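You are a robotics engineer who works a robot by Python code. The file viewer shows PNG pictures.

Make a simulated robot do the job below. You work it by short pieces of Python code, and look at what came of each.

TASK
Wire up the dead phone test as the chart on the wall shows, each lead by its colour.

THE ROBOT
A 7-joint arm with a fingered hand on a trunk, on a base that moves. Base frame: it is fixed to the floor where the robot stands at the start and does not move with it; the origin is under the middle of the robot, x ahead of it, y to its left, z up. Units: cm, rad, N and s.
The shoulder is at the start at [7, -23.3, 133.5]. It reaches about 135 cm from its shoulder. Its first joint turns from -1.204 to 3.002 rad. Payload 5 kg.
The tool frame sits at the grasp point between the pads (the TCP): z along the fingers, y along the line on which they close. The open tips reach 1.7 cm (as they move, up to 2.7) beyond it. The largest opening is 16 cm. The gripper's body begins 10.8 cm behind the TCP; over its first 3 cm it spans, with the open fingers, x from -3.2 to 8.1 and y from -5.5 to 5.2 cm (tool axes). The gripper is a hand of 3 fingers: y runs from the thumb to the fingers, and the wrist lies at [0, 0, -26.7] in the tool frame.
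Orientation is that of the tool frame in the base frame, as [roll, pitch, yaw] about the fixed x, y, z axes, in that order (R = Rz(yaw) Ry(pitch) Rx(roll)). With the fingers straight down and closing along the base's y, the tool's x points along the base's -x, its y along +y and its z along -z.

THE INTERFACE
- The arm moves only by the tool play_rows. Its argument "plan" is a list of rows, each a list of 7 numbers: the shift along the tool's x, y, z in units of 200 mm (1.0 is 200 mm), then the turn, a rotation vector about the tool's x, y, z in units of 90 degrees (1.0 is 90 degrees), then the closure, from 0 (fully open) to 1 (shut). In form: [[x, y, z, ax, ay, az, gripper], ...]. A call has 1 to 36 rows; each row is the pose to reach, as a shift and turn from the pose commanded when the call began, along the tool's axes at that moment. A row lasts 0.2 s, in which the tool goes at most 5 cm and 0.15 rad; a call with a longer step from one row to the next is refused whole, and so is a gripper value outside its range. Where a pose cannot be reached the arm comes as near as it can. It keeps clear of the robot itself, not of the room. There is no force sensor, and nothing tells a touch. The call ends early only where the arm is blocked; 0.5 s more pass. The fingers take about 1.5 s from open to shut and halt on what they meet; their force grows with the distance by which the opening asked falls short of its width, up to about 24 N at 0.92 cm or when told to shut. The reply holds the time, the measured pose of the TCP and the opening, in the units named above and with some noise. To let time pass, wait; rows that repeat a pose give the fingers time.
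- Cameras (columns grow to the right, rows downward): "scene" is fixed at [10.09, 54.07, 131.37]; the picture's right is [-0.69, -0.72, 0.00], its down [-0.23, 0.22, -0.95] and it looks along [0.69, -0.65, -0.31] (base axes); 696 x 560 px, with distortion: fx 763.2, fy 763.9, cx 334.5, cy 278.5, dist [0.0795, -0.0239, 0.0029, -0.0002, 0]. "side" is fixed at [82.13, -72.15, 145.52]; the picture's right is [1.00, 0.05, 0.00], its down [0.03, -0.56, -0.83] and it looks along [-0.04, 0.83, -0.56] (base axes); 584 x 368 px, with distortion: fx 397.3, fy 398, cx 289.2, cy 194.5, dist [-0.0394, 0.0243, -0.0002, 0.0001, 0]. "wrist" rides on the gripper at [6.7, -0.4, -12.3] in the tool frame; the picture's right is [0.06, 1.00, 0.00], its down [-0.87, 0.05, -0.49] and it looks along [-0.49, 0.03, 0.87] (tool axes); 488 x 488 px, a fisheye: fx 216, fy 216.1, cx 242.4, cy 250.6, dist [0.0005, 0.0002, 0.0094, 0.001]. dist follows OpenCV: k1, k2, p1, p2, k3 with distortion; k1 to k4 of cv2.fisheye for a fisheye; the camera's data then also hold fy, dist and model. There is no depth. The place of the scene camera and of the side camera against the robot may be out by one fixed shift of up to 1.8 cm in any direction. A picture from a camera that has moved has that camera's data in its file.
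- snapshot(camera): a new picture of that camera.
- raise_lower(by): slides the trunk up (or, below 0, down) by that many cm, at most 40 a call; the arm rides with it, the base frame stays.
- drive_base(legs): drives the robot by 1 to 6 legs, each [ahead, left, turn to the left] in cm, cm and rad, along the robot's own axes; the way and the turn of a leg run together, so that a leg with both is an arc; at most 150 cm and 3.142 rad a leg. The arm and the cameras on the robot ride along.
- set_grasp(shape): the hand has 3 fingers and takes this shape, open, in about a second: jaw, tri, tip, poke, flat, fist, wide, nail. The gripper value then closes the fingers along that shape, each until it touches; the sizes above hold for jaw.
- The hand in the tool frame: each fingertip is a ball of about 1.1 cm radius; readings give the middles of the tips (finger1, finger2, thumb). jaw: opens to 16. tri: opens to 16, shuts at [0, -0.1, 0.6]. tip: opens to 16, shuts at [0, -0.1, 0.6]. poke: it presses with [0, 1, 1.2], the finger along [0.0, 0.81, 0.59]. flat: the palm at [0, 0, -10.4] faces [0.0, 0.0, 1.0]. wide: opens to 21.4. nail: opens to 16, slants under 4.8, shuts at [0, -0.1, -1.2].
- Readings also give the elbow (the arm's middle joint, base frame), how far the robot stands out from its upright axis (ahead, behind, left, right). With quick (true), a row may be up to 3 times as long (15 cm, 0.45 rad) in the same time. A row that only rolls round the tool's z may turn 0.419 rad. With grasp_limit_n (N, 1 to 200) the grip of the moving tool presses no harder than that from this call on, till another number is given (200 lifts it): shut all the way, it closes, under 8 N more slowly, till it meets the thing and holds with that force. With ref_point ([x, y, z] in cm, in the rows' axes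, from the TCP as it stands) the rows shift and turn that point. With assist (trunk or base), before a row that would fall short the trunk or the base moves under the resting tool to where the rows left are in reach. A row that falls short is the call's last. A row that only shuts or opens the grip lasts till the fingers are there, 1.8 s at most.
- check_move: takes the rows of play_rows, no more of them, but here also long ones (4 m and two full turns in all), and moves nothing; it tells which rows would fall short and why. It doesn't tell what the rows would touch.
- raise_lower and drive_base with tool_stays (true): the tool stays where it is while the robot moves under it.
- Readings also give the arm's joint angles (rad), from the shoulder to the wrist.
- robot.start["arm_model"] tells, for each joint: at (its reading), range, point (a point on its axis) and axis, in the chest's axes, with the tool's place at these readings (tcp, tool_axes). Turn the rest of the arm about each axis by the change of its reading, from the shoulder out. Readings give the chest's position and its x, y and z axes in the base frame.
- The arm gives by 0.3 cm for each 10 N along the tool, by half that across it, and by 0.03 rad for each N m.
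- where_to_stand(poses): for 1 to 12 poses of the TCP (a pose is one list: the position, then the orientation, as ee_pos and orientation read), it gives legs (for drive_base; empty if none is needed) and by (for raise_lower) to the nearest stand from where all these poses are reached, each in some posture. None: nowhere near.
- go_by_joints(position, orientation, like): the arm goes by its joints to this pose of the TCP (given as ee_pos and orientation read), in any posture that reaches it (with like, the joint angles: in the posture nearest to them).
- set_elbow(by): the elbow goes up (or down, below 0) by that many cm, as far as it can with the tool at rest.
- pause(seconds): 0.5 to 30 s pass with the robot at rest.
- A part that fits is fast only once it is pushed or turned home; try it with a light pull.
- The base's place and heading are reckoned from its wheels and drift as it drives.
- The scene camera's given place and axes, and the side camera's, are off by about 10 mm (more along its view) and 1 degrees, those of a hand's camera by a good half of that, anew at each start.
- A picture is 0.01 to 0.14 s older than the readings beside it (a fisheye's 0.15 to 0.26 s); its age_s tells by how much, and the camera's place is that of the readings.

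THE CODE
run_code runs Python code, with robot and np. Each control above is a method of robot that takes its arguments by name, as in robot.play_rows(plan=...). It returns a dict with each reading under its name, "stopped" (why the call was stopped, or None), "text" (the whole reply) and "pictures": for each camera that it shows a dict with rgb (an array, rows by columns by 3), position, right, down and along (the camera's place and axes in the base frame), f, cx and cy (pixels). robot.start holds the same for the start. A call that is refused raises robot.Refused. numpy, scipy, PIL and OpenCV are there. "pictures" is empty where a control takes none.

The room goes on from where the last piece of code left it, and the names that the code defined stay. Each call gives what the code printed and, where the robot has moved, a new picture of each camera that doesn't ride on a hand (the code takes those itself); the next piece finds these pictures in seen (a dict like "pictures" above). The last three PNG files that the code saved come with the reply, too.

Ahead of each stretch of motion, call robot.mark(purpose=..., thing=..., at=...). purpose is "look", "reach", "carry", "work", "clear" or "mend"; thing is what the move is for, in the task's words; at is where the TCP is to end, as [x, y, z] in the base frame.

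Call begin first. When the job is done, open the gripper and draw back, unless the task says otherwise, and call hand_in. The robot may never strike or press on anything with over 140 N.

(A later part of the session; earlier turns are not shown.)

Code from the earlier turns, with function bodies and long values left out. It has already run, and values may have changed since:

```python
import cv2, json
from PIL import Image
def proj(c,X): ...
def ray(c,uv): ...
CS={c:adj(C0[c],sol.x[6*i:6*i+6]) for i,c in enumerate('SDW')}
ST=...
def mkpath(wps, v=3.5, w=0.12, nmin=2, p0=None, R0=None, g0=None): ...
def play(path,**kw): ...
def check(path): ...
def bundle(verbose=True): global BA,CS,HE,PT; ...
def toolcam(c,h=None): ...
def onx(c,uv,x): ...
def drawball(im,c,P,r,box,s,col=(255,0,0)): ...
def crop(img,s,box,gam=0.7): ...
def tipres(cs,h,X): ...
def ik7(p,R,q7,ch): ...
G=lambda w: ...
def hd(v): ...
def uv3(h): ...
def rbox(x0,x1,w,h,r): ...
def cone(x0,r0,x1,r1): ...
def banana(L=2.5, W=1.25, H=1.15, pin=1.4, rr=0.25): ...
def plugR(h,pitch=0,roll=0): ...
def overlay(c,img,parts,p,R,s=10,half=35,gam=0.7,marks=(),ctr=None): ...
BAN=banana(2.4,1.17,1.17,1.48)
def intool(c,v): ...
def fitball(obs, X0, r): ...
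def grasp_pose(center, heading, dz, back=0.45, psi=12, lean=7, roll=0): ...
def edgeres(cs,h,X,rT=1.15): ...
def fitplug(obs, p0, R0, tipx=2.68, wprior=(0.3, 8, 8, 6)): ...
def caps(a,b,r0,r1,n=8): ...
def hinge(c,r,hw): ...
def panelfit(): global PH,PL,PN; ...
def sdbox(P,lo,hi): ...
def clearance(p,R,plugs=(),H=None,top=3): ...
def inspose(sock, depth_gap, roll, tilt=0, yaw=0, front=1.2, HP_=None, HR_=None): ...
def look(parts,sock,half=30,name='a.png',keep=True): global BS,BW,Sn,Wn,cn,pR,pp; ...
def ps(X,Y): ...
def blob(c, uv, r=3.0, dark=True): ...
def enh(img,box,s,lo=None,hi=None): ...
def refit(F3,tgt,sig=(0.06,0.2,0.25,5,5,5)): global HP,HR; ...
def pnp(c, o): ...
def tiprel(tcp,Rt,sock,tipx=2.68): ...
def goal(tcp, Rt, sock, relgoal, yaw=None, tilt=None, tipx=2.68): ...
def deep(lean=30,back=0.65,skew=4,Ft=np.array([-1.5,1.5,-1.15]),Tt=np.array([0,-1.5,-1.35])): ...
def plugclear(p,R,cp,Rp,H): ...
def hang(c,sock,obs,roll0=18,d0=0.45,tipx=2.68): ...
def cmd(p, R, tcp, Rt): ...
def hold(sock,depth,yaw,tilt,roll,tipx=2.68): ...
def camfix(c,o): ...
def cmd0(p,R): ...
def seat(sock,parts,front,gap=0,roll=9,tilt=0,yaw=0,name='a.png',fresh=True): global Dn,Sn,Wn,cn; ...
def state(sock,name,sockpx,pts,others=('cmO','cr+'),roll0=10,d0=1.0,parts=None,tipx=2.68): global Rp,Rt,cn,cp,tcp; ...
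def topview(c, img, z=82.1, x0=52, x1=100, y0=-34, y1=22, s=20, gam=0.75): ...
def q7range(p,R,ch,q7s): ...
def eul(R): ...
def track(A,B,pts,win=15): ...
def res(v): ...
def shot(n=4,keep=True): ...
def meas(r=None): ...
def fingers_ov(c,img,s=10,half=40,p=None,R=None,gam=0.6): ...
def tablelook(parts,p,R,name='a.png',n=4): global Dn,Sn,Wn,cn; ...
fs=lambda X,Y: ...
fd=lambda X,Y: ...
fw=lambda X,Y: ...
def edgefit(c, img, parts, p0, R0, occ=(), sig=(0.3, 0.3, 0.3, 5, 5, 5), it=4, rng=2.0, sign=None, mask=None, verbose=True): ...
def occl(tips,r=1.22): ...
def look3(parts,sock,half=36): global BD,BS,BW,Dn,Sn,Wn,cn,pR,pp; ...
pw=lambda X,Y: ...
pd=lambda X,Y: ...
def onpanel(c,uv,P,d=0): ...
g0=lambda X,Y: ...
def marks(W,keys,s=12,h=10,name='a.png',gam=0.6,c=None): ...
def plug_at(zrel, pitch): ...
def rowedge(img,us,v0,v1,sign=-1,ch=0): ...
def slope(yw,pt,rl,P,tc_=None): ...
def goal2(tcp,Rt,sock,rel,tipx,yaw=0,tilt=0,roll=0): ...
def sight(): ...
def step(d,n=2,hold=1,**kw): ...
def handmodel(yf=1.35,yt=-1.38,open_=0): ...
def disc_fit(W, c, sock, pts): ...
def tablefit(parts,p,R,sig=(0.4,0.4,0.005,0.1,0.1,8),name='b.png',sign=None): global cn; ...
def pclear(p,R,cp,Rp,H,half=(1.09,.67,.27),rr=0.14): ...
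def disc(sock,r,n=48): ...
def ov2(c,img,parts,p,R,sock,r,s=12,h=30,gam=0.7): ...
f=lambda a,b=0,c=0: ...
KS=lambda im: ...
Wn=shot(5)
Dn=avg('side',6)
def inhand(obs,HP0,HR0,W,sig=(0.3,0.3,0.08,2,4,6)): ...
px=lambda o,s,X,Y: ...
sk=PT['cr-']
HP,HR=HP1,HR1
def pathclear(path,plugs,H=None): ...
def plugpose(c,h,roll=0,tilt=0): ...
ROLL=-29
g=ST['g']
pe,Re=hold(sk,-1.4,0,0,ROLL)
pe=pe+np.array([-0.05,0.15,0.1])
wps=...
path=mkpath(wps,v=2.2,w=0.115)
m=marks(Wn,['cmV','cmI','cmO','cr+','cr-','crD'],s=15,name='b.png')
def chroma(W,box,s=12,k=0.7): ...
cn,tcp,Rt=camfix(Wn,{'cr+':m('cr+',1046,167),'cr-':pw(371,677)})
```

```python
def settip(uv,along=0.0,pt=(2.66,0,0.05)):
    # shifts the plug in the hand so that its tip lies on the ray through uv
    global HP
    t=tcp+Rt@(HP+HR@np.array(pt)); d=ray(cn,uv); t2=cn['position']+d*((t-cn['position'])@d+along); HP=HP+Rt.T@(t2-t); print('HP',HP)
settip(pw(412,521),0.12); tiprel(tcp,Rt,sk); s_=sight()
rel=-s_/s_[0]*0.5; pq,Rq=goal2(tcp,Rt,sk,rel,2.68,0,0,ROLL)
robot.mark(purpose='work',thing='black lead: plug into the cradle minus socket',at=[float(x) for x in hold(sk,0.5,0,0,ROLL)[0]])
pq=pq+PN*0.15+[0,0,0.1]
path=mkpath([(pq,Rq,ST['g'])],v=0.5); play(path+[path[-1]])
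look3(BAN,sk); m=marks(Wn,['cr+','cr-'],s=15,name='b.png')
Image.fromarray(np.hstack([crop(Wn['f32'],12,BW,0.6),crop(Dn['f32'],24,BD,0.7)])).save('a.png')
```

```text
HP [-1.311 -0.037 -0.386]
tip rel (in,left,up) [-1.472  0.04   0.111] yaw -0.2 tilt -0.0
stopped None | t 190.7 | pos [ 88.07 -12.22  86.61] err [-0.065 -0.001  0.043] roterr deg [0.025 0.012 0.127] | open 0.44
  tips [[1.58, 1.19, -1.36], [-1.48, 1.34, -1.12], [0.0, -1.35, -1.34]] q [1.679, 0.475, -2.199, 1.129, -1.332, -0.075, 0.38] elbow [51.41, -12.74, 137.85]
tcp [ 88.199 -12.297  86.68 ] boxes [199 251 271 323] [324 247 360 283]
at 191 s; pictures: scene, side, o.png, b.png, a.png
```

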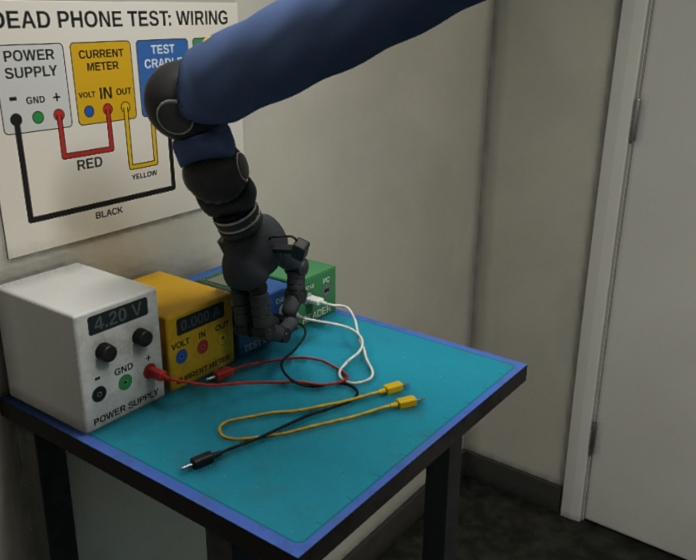

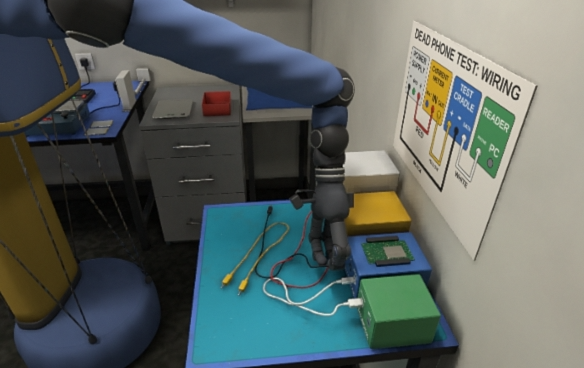

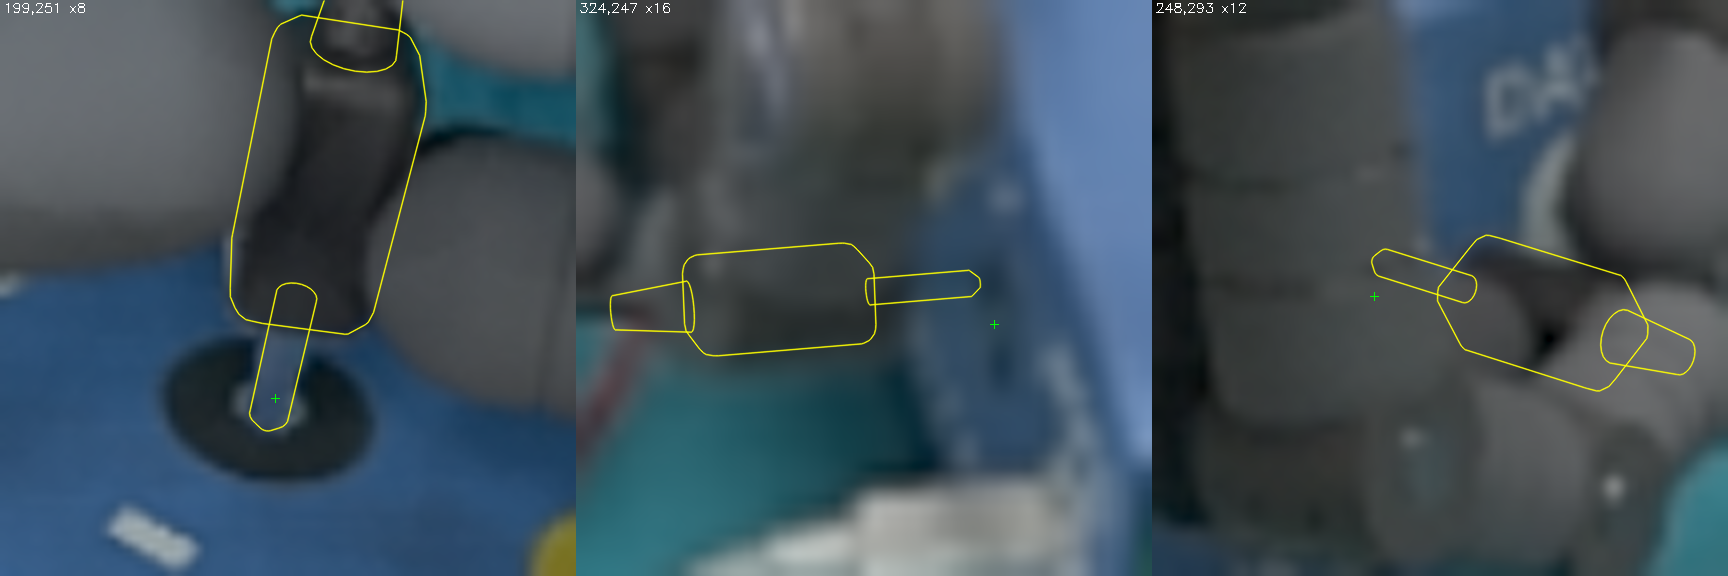

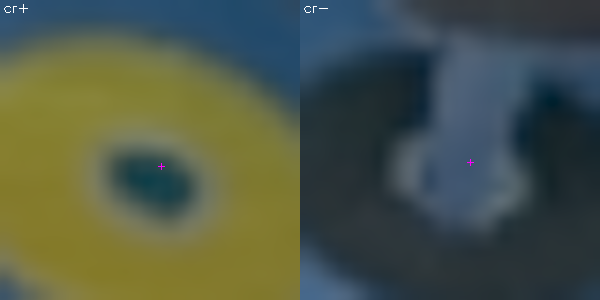

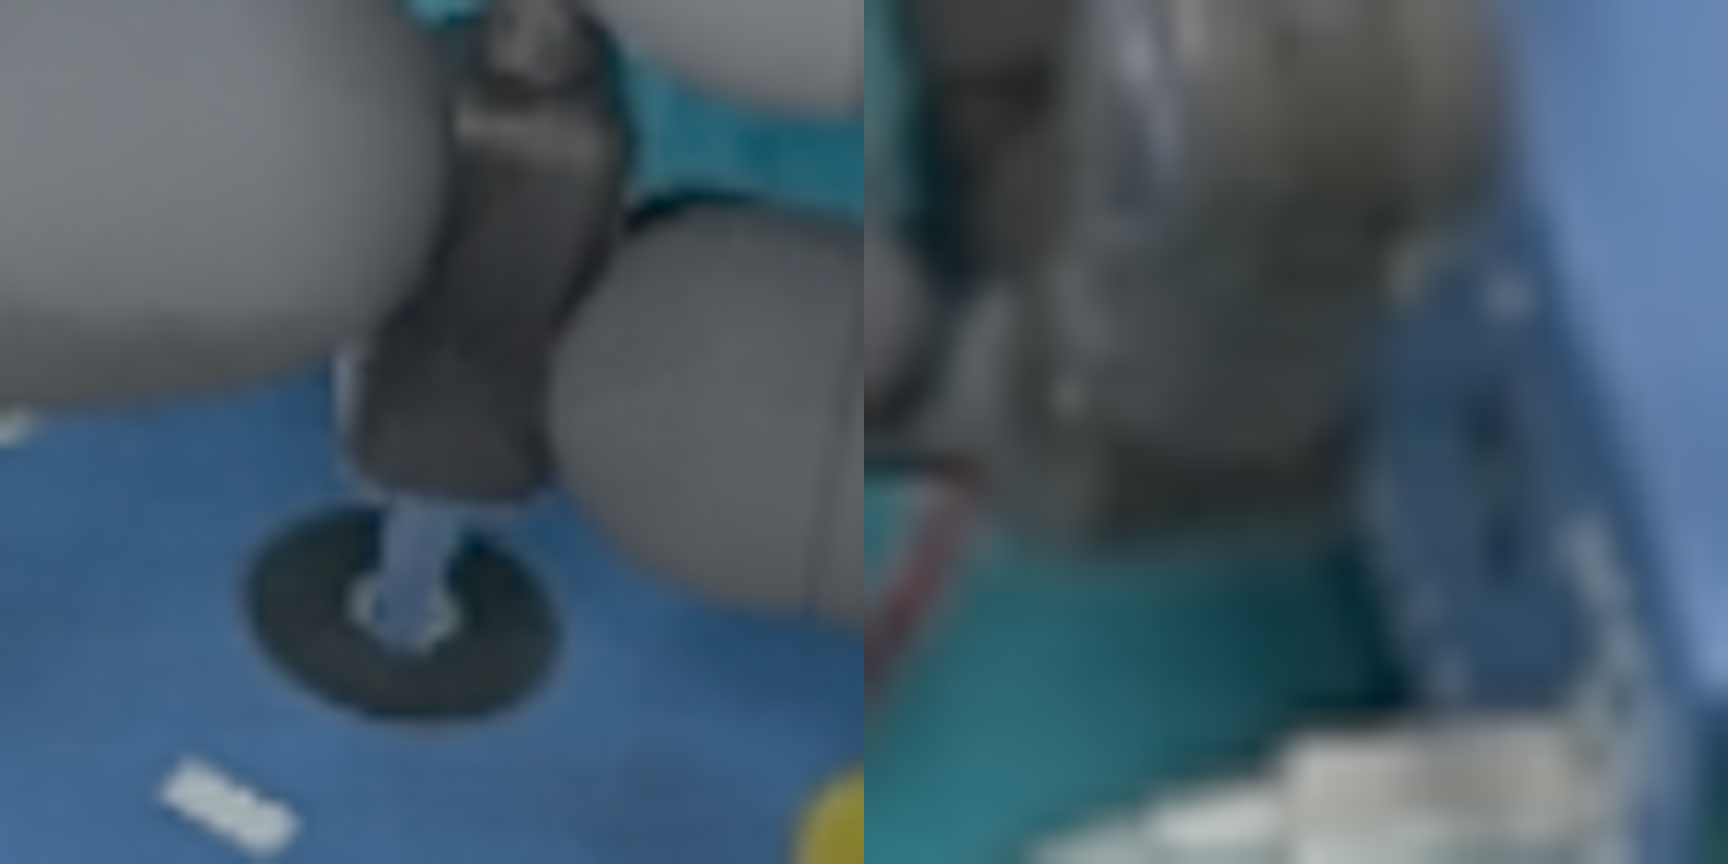

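```python
cn,tcp,Rt=camfix(Wn,{'cr+':m('cr+',151,183),'cr-':pw(403,611)})
rel=tiprel(tcp,Rt,sk); s_=sight(); print(s_,'at panel',rel-s_/s_[0]*rel[0])
print('tip px',(proj(cn,tcp+Rt@(HP+HR@[2.66,0,0.05]))[0]-BW[:2]+0.5)*12-0.5)
Image.fromarray(np.hstack([chroma(Wn,BW,k=1.0),overlay(cn,Wn['f32'],BAN,tcp+Rt@HP,Rt@HR,12,36,0.5,marks=[sk],ctr=(tcp+Rt@HP+sk)/2)])).save('a.png')
```

```text
shift [-0.063 -0.001 -0.066] res [-0.1  0.   0.2 -0.2]
tip rel (in,left,up) [-0.281  0.204  0.524] yaw 0.3 tilt -0.0
[ 0.672 -0.253 -0.696] at panel [0.    0.098 0.233]
tip px [400. 641.]
at 191 s; pictures: a.png
```

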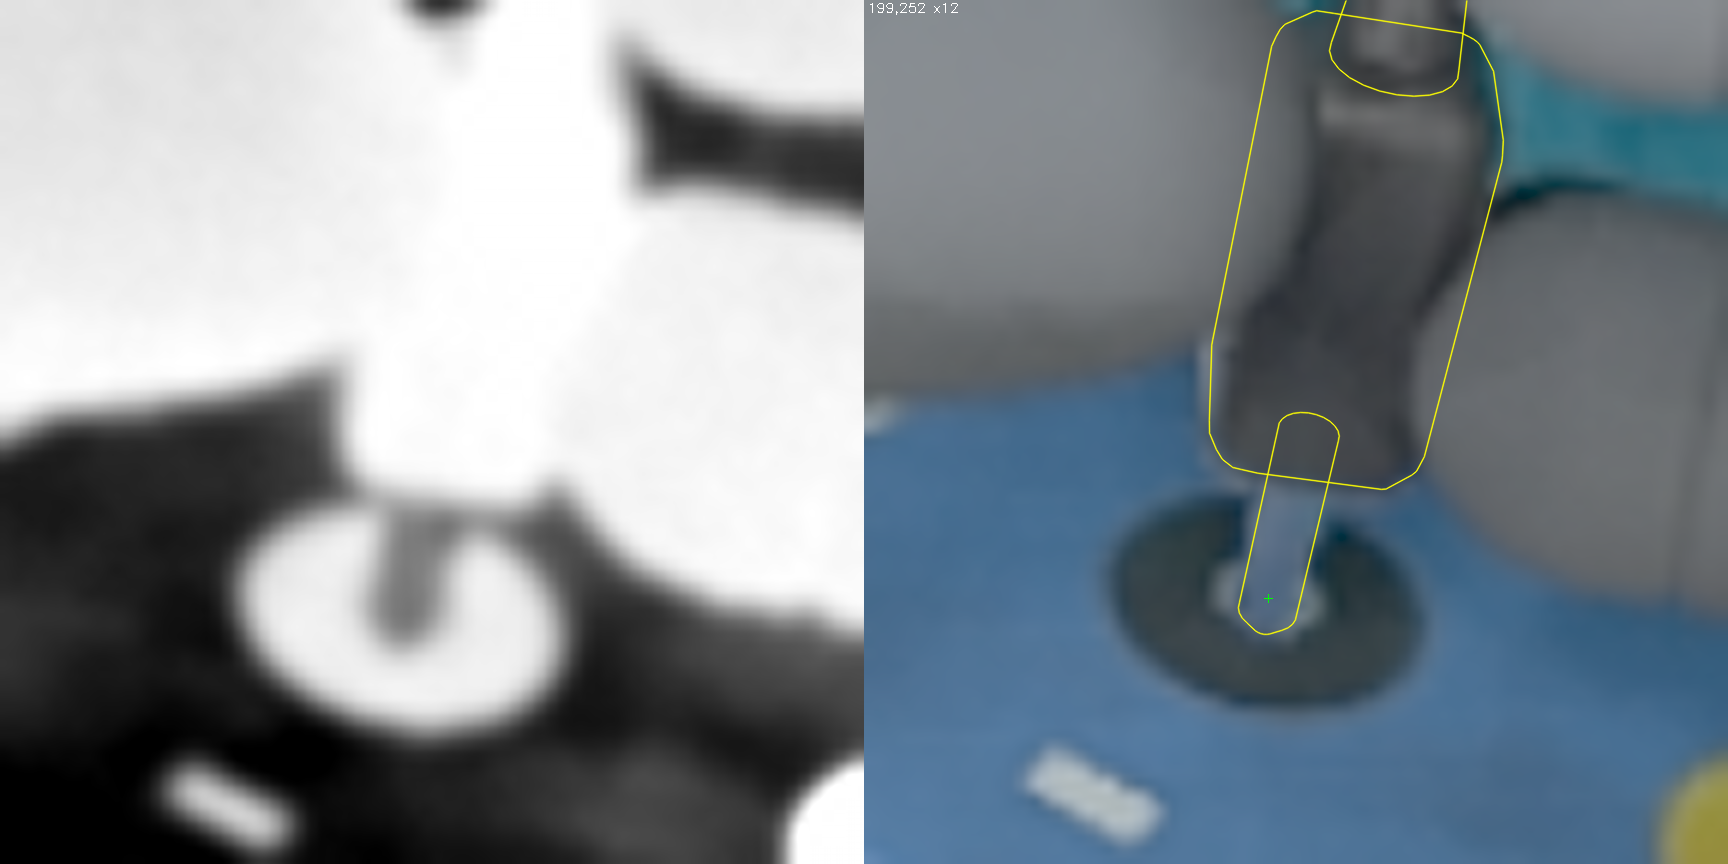

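```python
step([0.2,-0.22,-0.66],n=3,hold=2)
look3(BAN,sk); m=marks(Wn,['cr+','cr-'],s=15,name='b.png')
Image.fromarray(np.hstack([crop(Wn['f32'],12,BW,0.5),chroma(Wn,BW,k=1.0)])).save('a.png')
```

```text
stopped None | t 191.8 | pos [ 88.3  -12.51  86.19] err [-0.066 -0.104  0.283] roterr deg [0.025 0.012 0.184] | open 0.44
  tips [[1.58, 1.19, -1.36], [-1.48, 1.34, -1.12], [0.0, -1.35, -1.34]] q [1.67, 0.473, -2.201, 1.115, -1.325, -0.075, 0.372] elbow [51.38, -12.54, 137.36]
tcp [ 88.372 -12.673  86.14 ] boxes [200 254 272 326] [325 249 361 285]
at 192 s; pictures: scene, side, o.png, b.png, a.png
```

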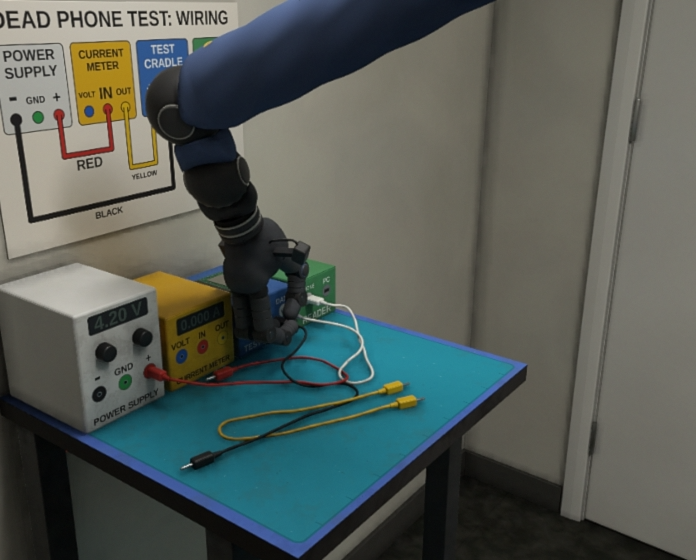

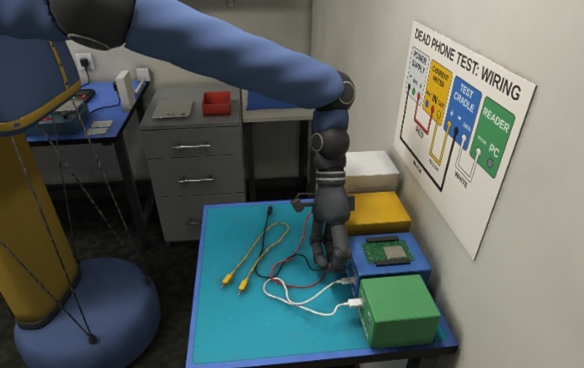

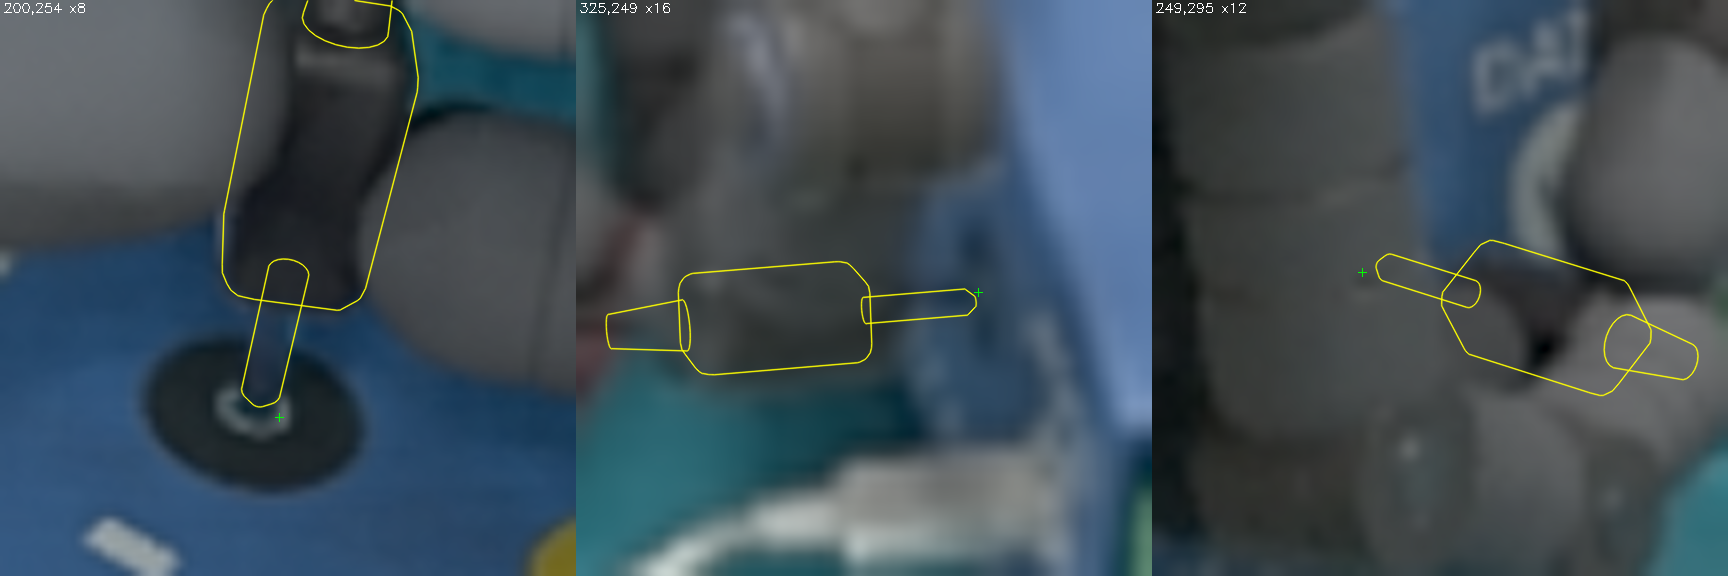

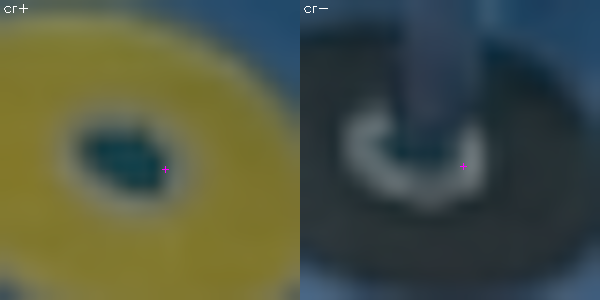

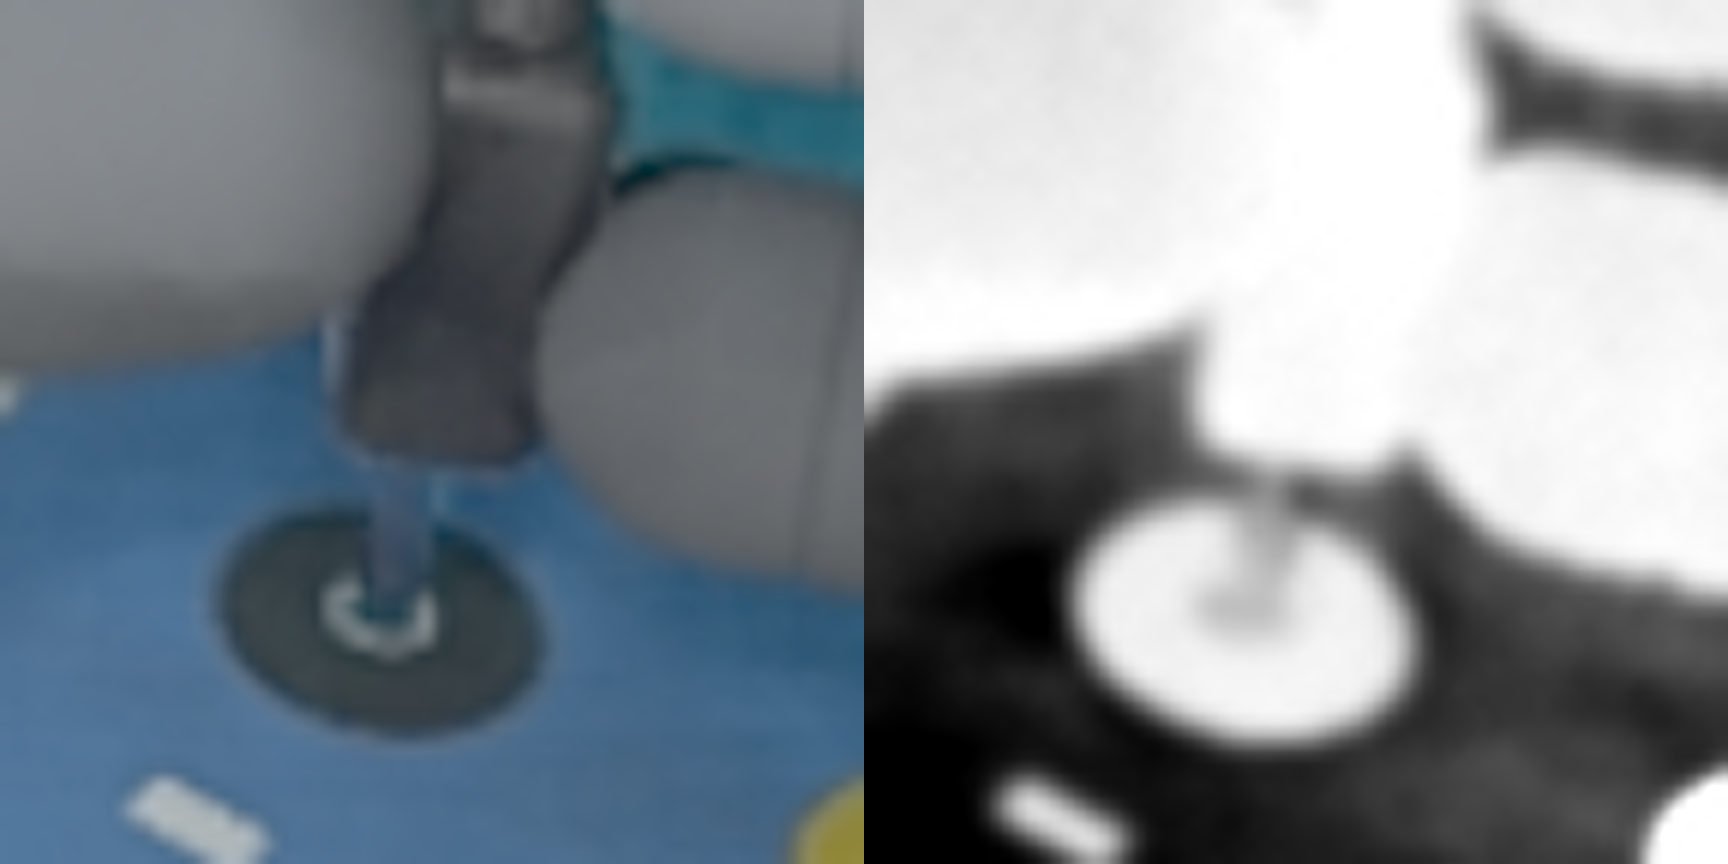

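```python
cn,tcp,Rt=camfix(Wn,{'cr+':m('cr+',124,161),'cr-':pw(380,617)})
print('tip px',(proj(cn,tcp+Rt@(HP+HR@[2.66,0,0.05]))[0]-BW[:2]+0.5)*12-0.5)
rel=tiprel(tcp,Rt,sk); s_=sight(); print(s_,'at panel',rel-s_/s_[0]*rel[0])
for nm,d in(('left',PL),('up',np.array([0,0,1.])),('in',PN)): print(nm,(proj(cn,sk+d*0.1)[0]-proj(cn,sk)[0])*12)
```

```text
shift [-0.014  0.187 -0.087] res [-0.4  0.1  1.  -0. ]
tip px [388. 605.]
tip rel (in,left,up) [-0.09  -0.012 -0.037] yaw 0.4 tilt -0.1
[ 0.672 -0.252 -0.696] at panel [ 0.    -0.046 -0.13 ]
left [14.802  7.573]
up [-8.248  9.18 ]
in [-2.912 12.103]
at 192 s; pictures: none, as the robot has not moved
```

```python
Wprev=Wn
step([0.7,-0.04,0.08],n=4,hold=1)
look3(BAN,sk); m=marks(Wn,['cr+','cr-'],s=15,name='b.png')
Image.fromarray(np.hstack([crop(Wprev['f32'],12,BW,0.5),crop(Wn['f32'],12,BW,0.5)])).save('a.png')
```

```text
stopped None | t 192.9 | pos [ 88.95 -12.32  86.34] err [-0.114  0.019  0.353] roterr deg [0.025 0.012 0.184] | open 0.43
  tips [[1.58, 1.19, -1.36], [-1.48, 1.34, -1.12], [0.0, -1.35, -1.34]] q [1.665, 0.461, -2.201, 1.089, -1.325, -0.068, 0.36] elbow [51.99, -12.06, 137.27]
tcp [ 88.941 -12.5    86.243] boxes [201 250 273 322] [326 249 362 285]
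at 193 s; pictures: scene, side, o.png, b.png, a.png
```

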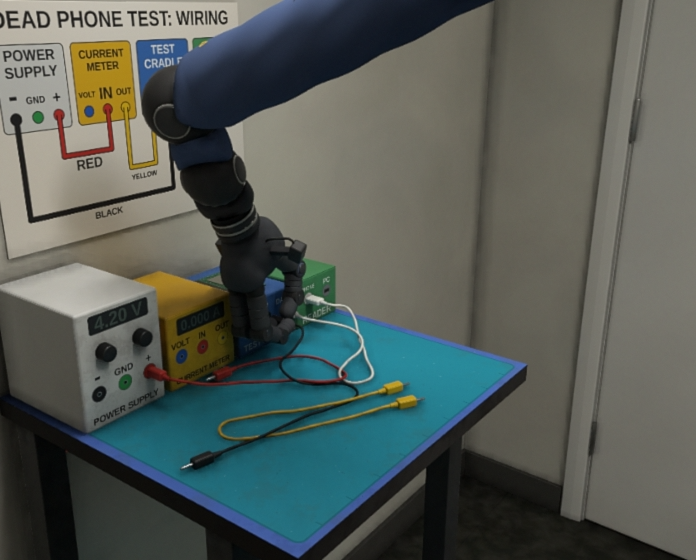

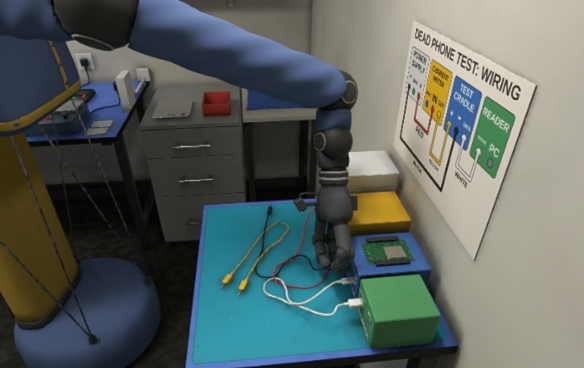

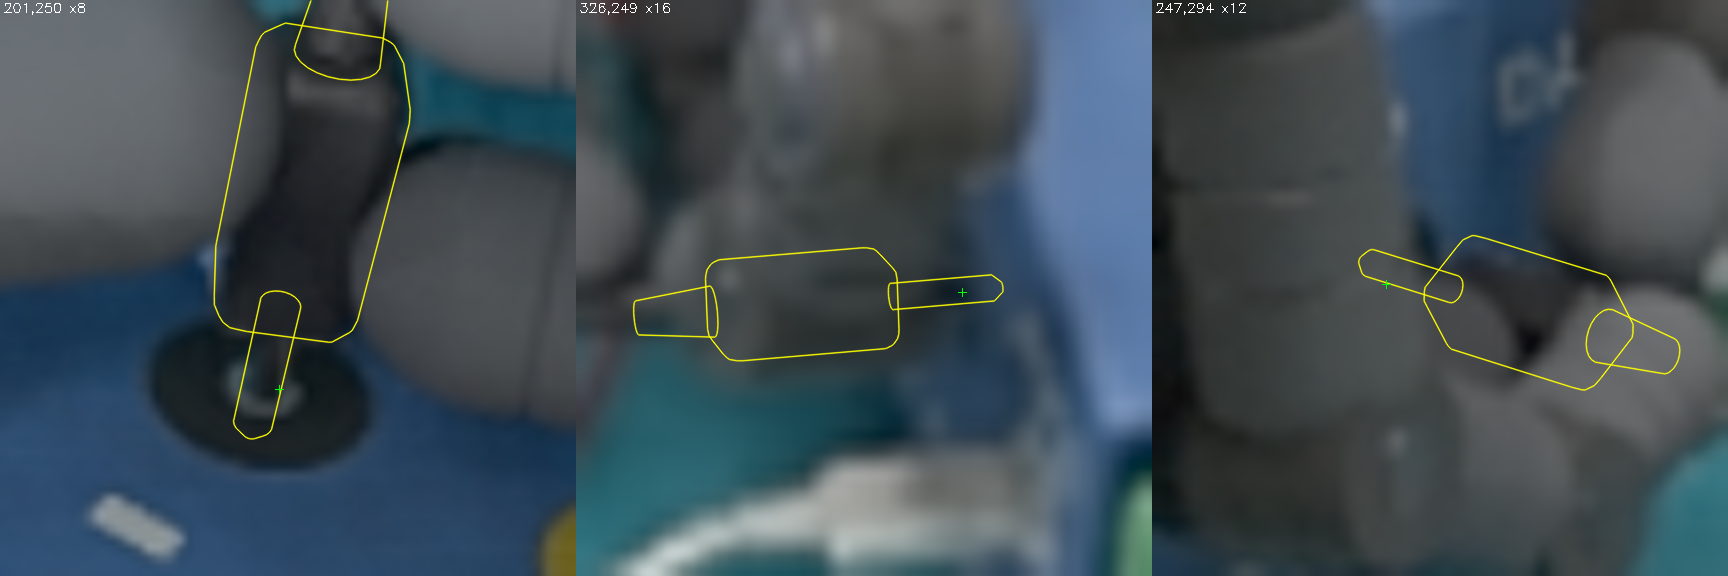

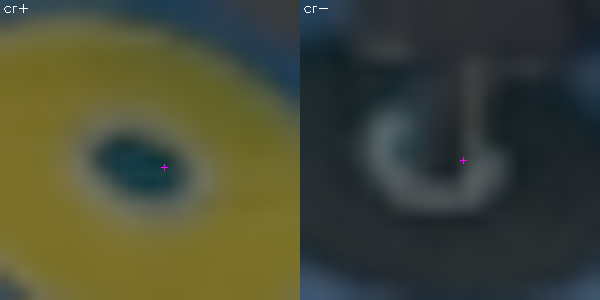

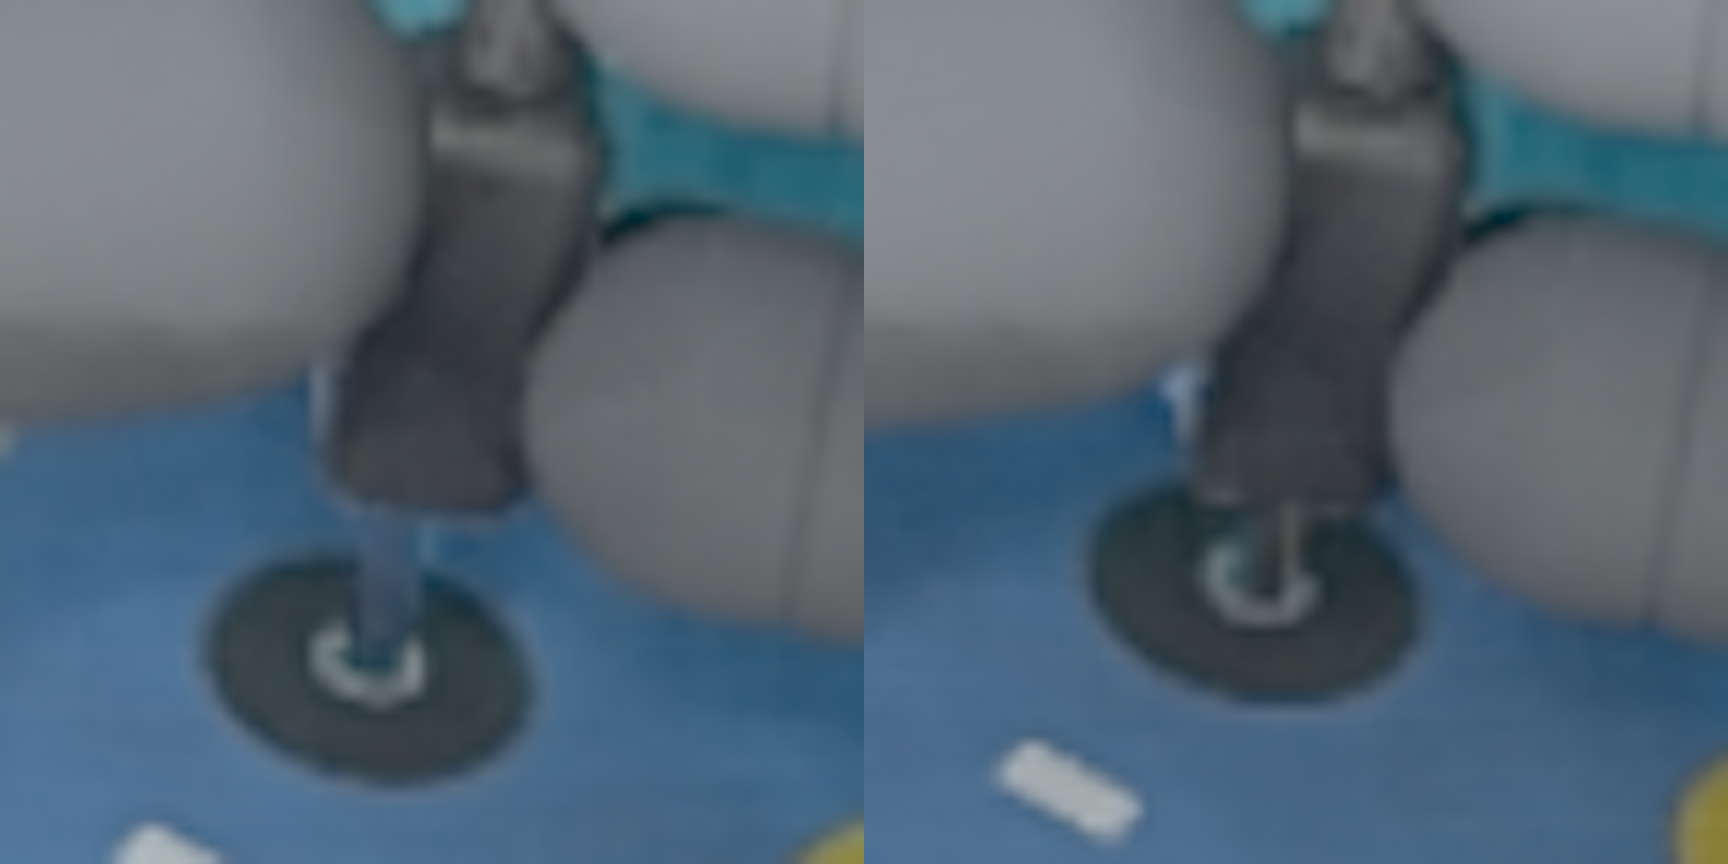

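```python
Wprev=Wn
step([0.4,-0.04,0.0],n=2,hold=1)
look3(BAN,sk); m=marks(Wn,['cr+','cr-'],s=15,name='b.png')
Image.fromarray(np.hstack([crop(Wprev['f32'],12,BW,0.5),crop(Wn['f32'],12,BW,0.5)])).save('a.png')
```

```text
stopped None | t 193.6 | pos [ 89.38 -12.39  86.13] err [-0.085 -0.072  0.143] roterr deg [0.025 0.012 0.127] | open 0.43
  tips [[1.51, 1.25, -1.24], [-1.48, 1.34, -1.12], [0.0, -1.35, -1.34]] q [1.662, 0.454, -2.201, 1.073, -1.323, -0.065, 0.353] elbow [51.99, -11.59, 136.53]
tcp [ 89.405 -12.457  86.138] boxes [201 247 273 319] [327 249 363 285]
at 194 s; pictures: scene, side, o.png, b.png, a.png
```

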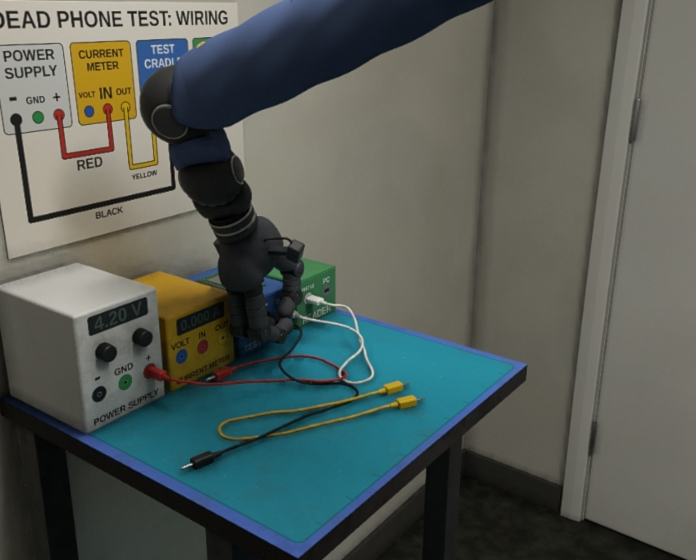

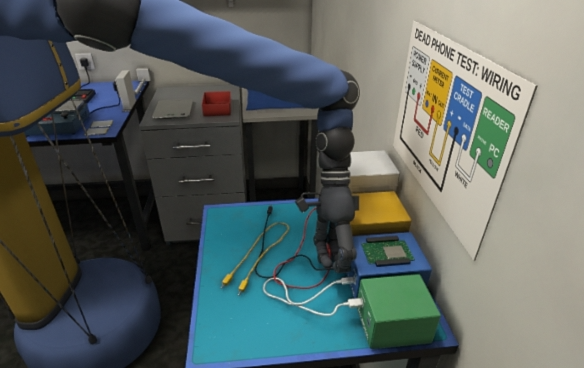

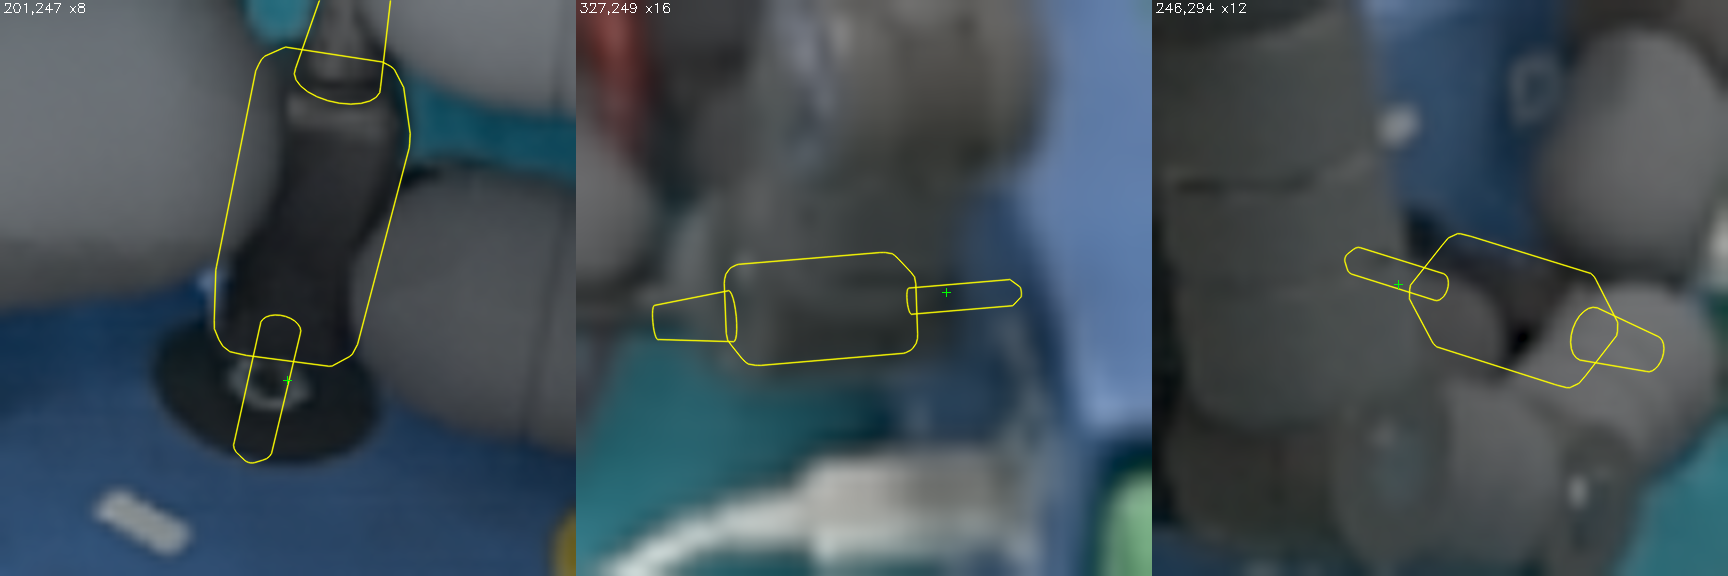

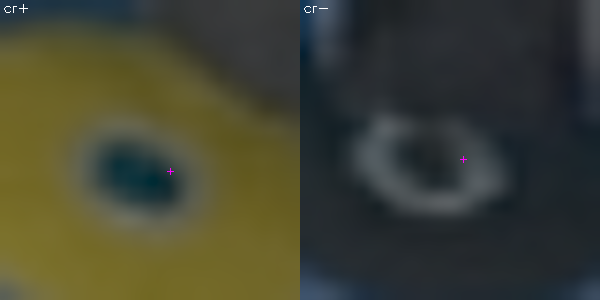

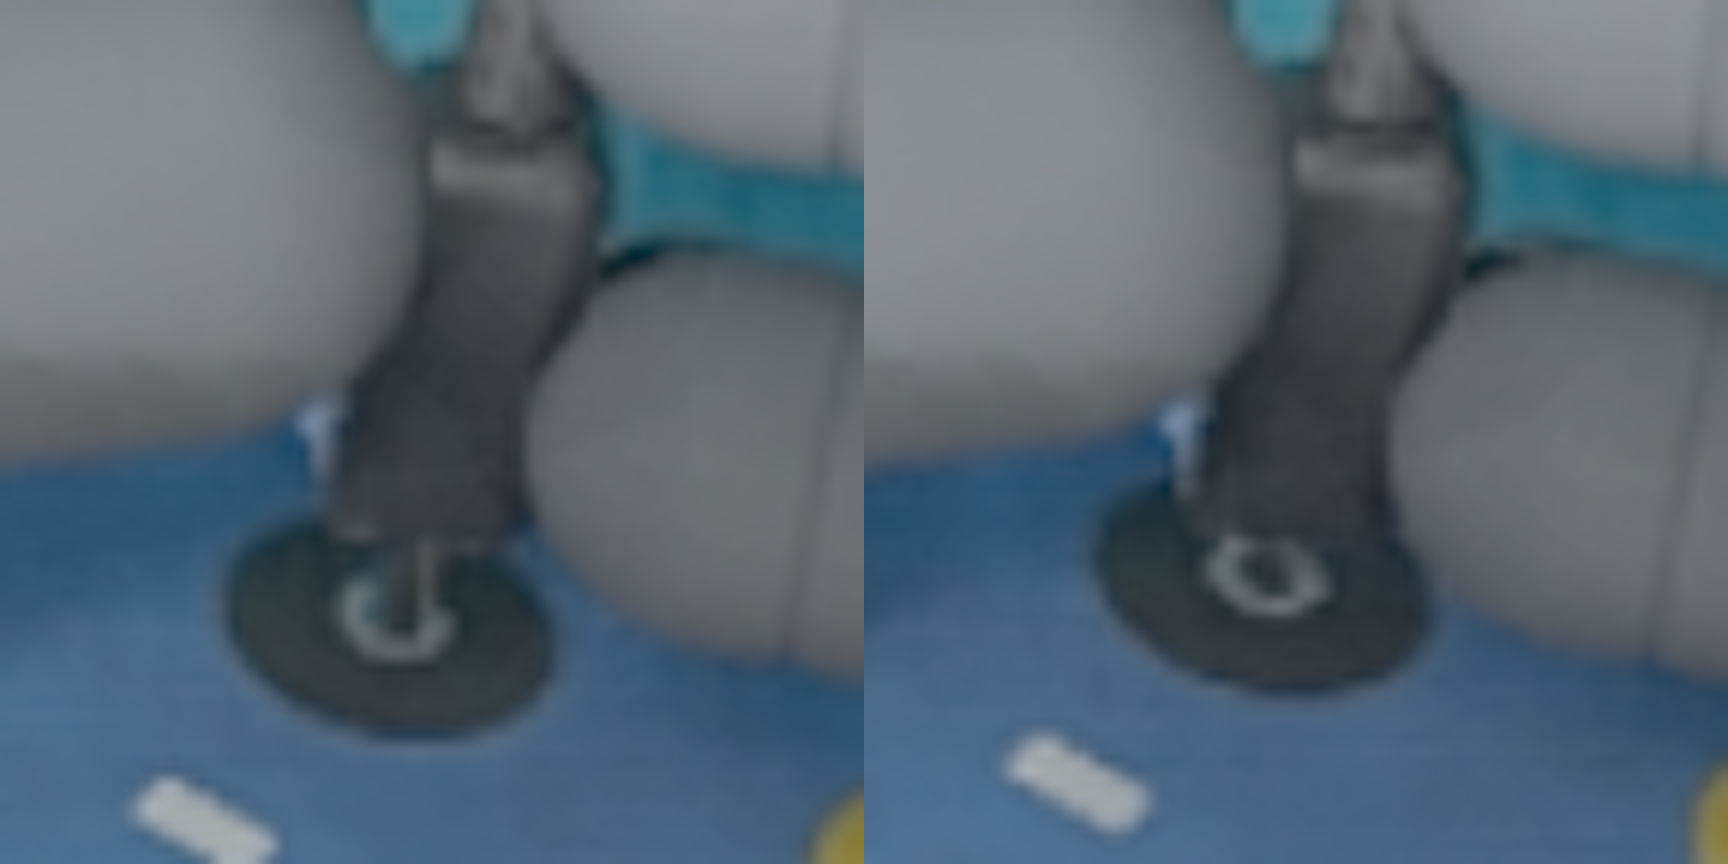

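```python
Wprev=Wn
step([0.42,0.0,0.03],n=2,hold=1)
look3(BAN,sk); m=marks(Wn,['cr+','cr-'],s=15,name='b.png')
Image.fromarray(np.hstack([crop(Wprev['f32'],12,BW,0.5),crop(Wn['f32'],12,BW,0.5)])).save('a.png')
```

```text
stopped None | t 194.4 | pos [ 89.55 -12.38  86.17] err [-0.331 -0.125  0.153] roterr deg [-0.006  0.122  0.184] | open 0.42
  tips [[1.51, 1.25, -1.24], [-1.48, 1.34, -1.12], [0.0, -1.35, -1.34]] q [1.66, 0.447, -2.201, 1.059, -1.325, -0.059, 0.344] elbow [51.97, -11.32, 136.79]
tcp [ 89.588 -12.553  86.234] boxes [202 246 274 318] [328 249 364 285]
at 194 s; pictures: scene, side, o.png, b.png, a.png
```

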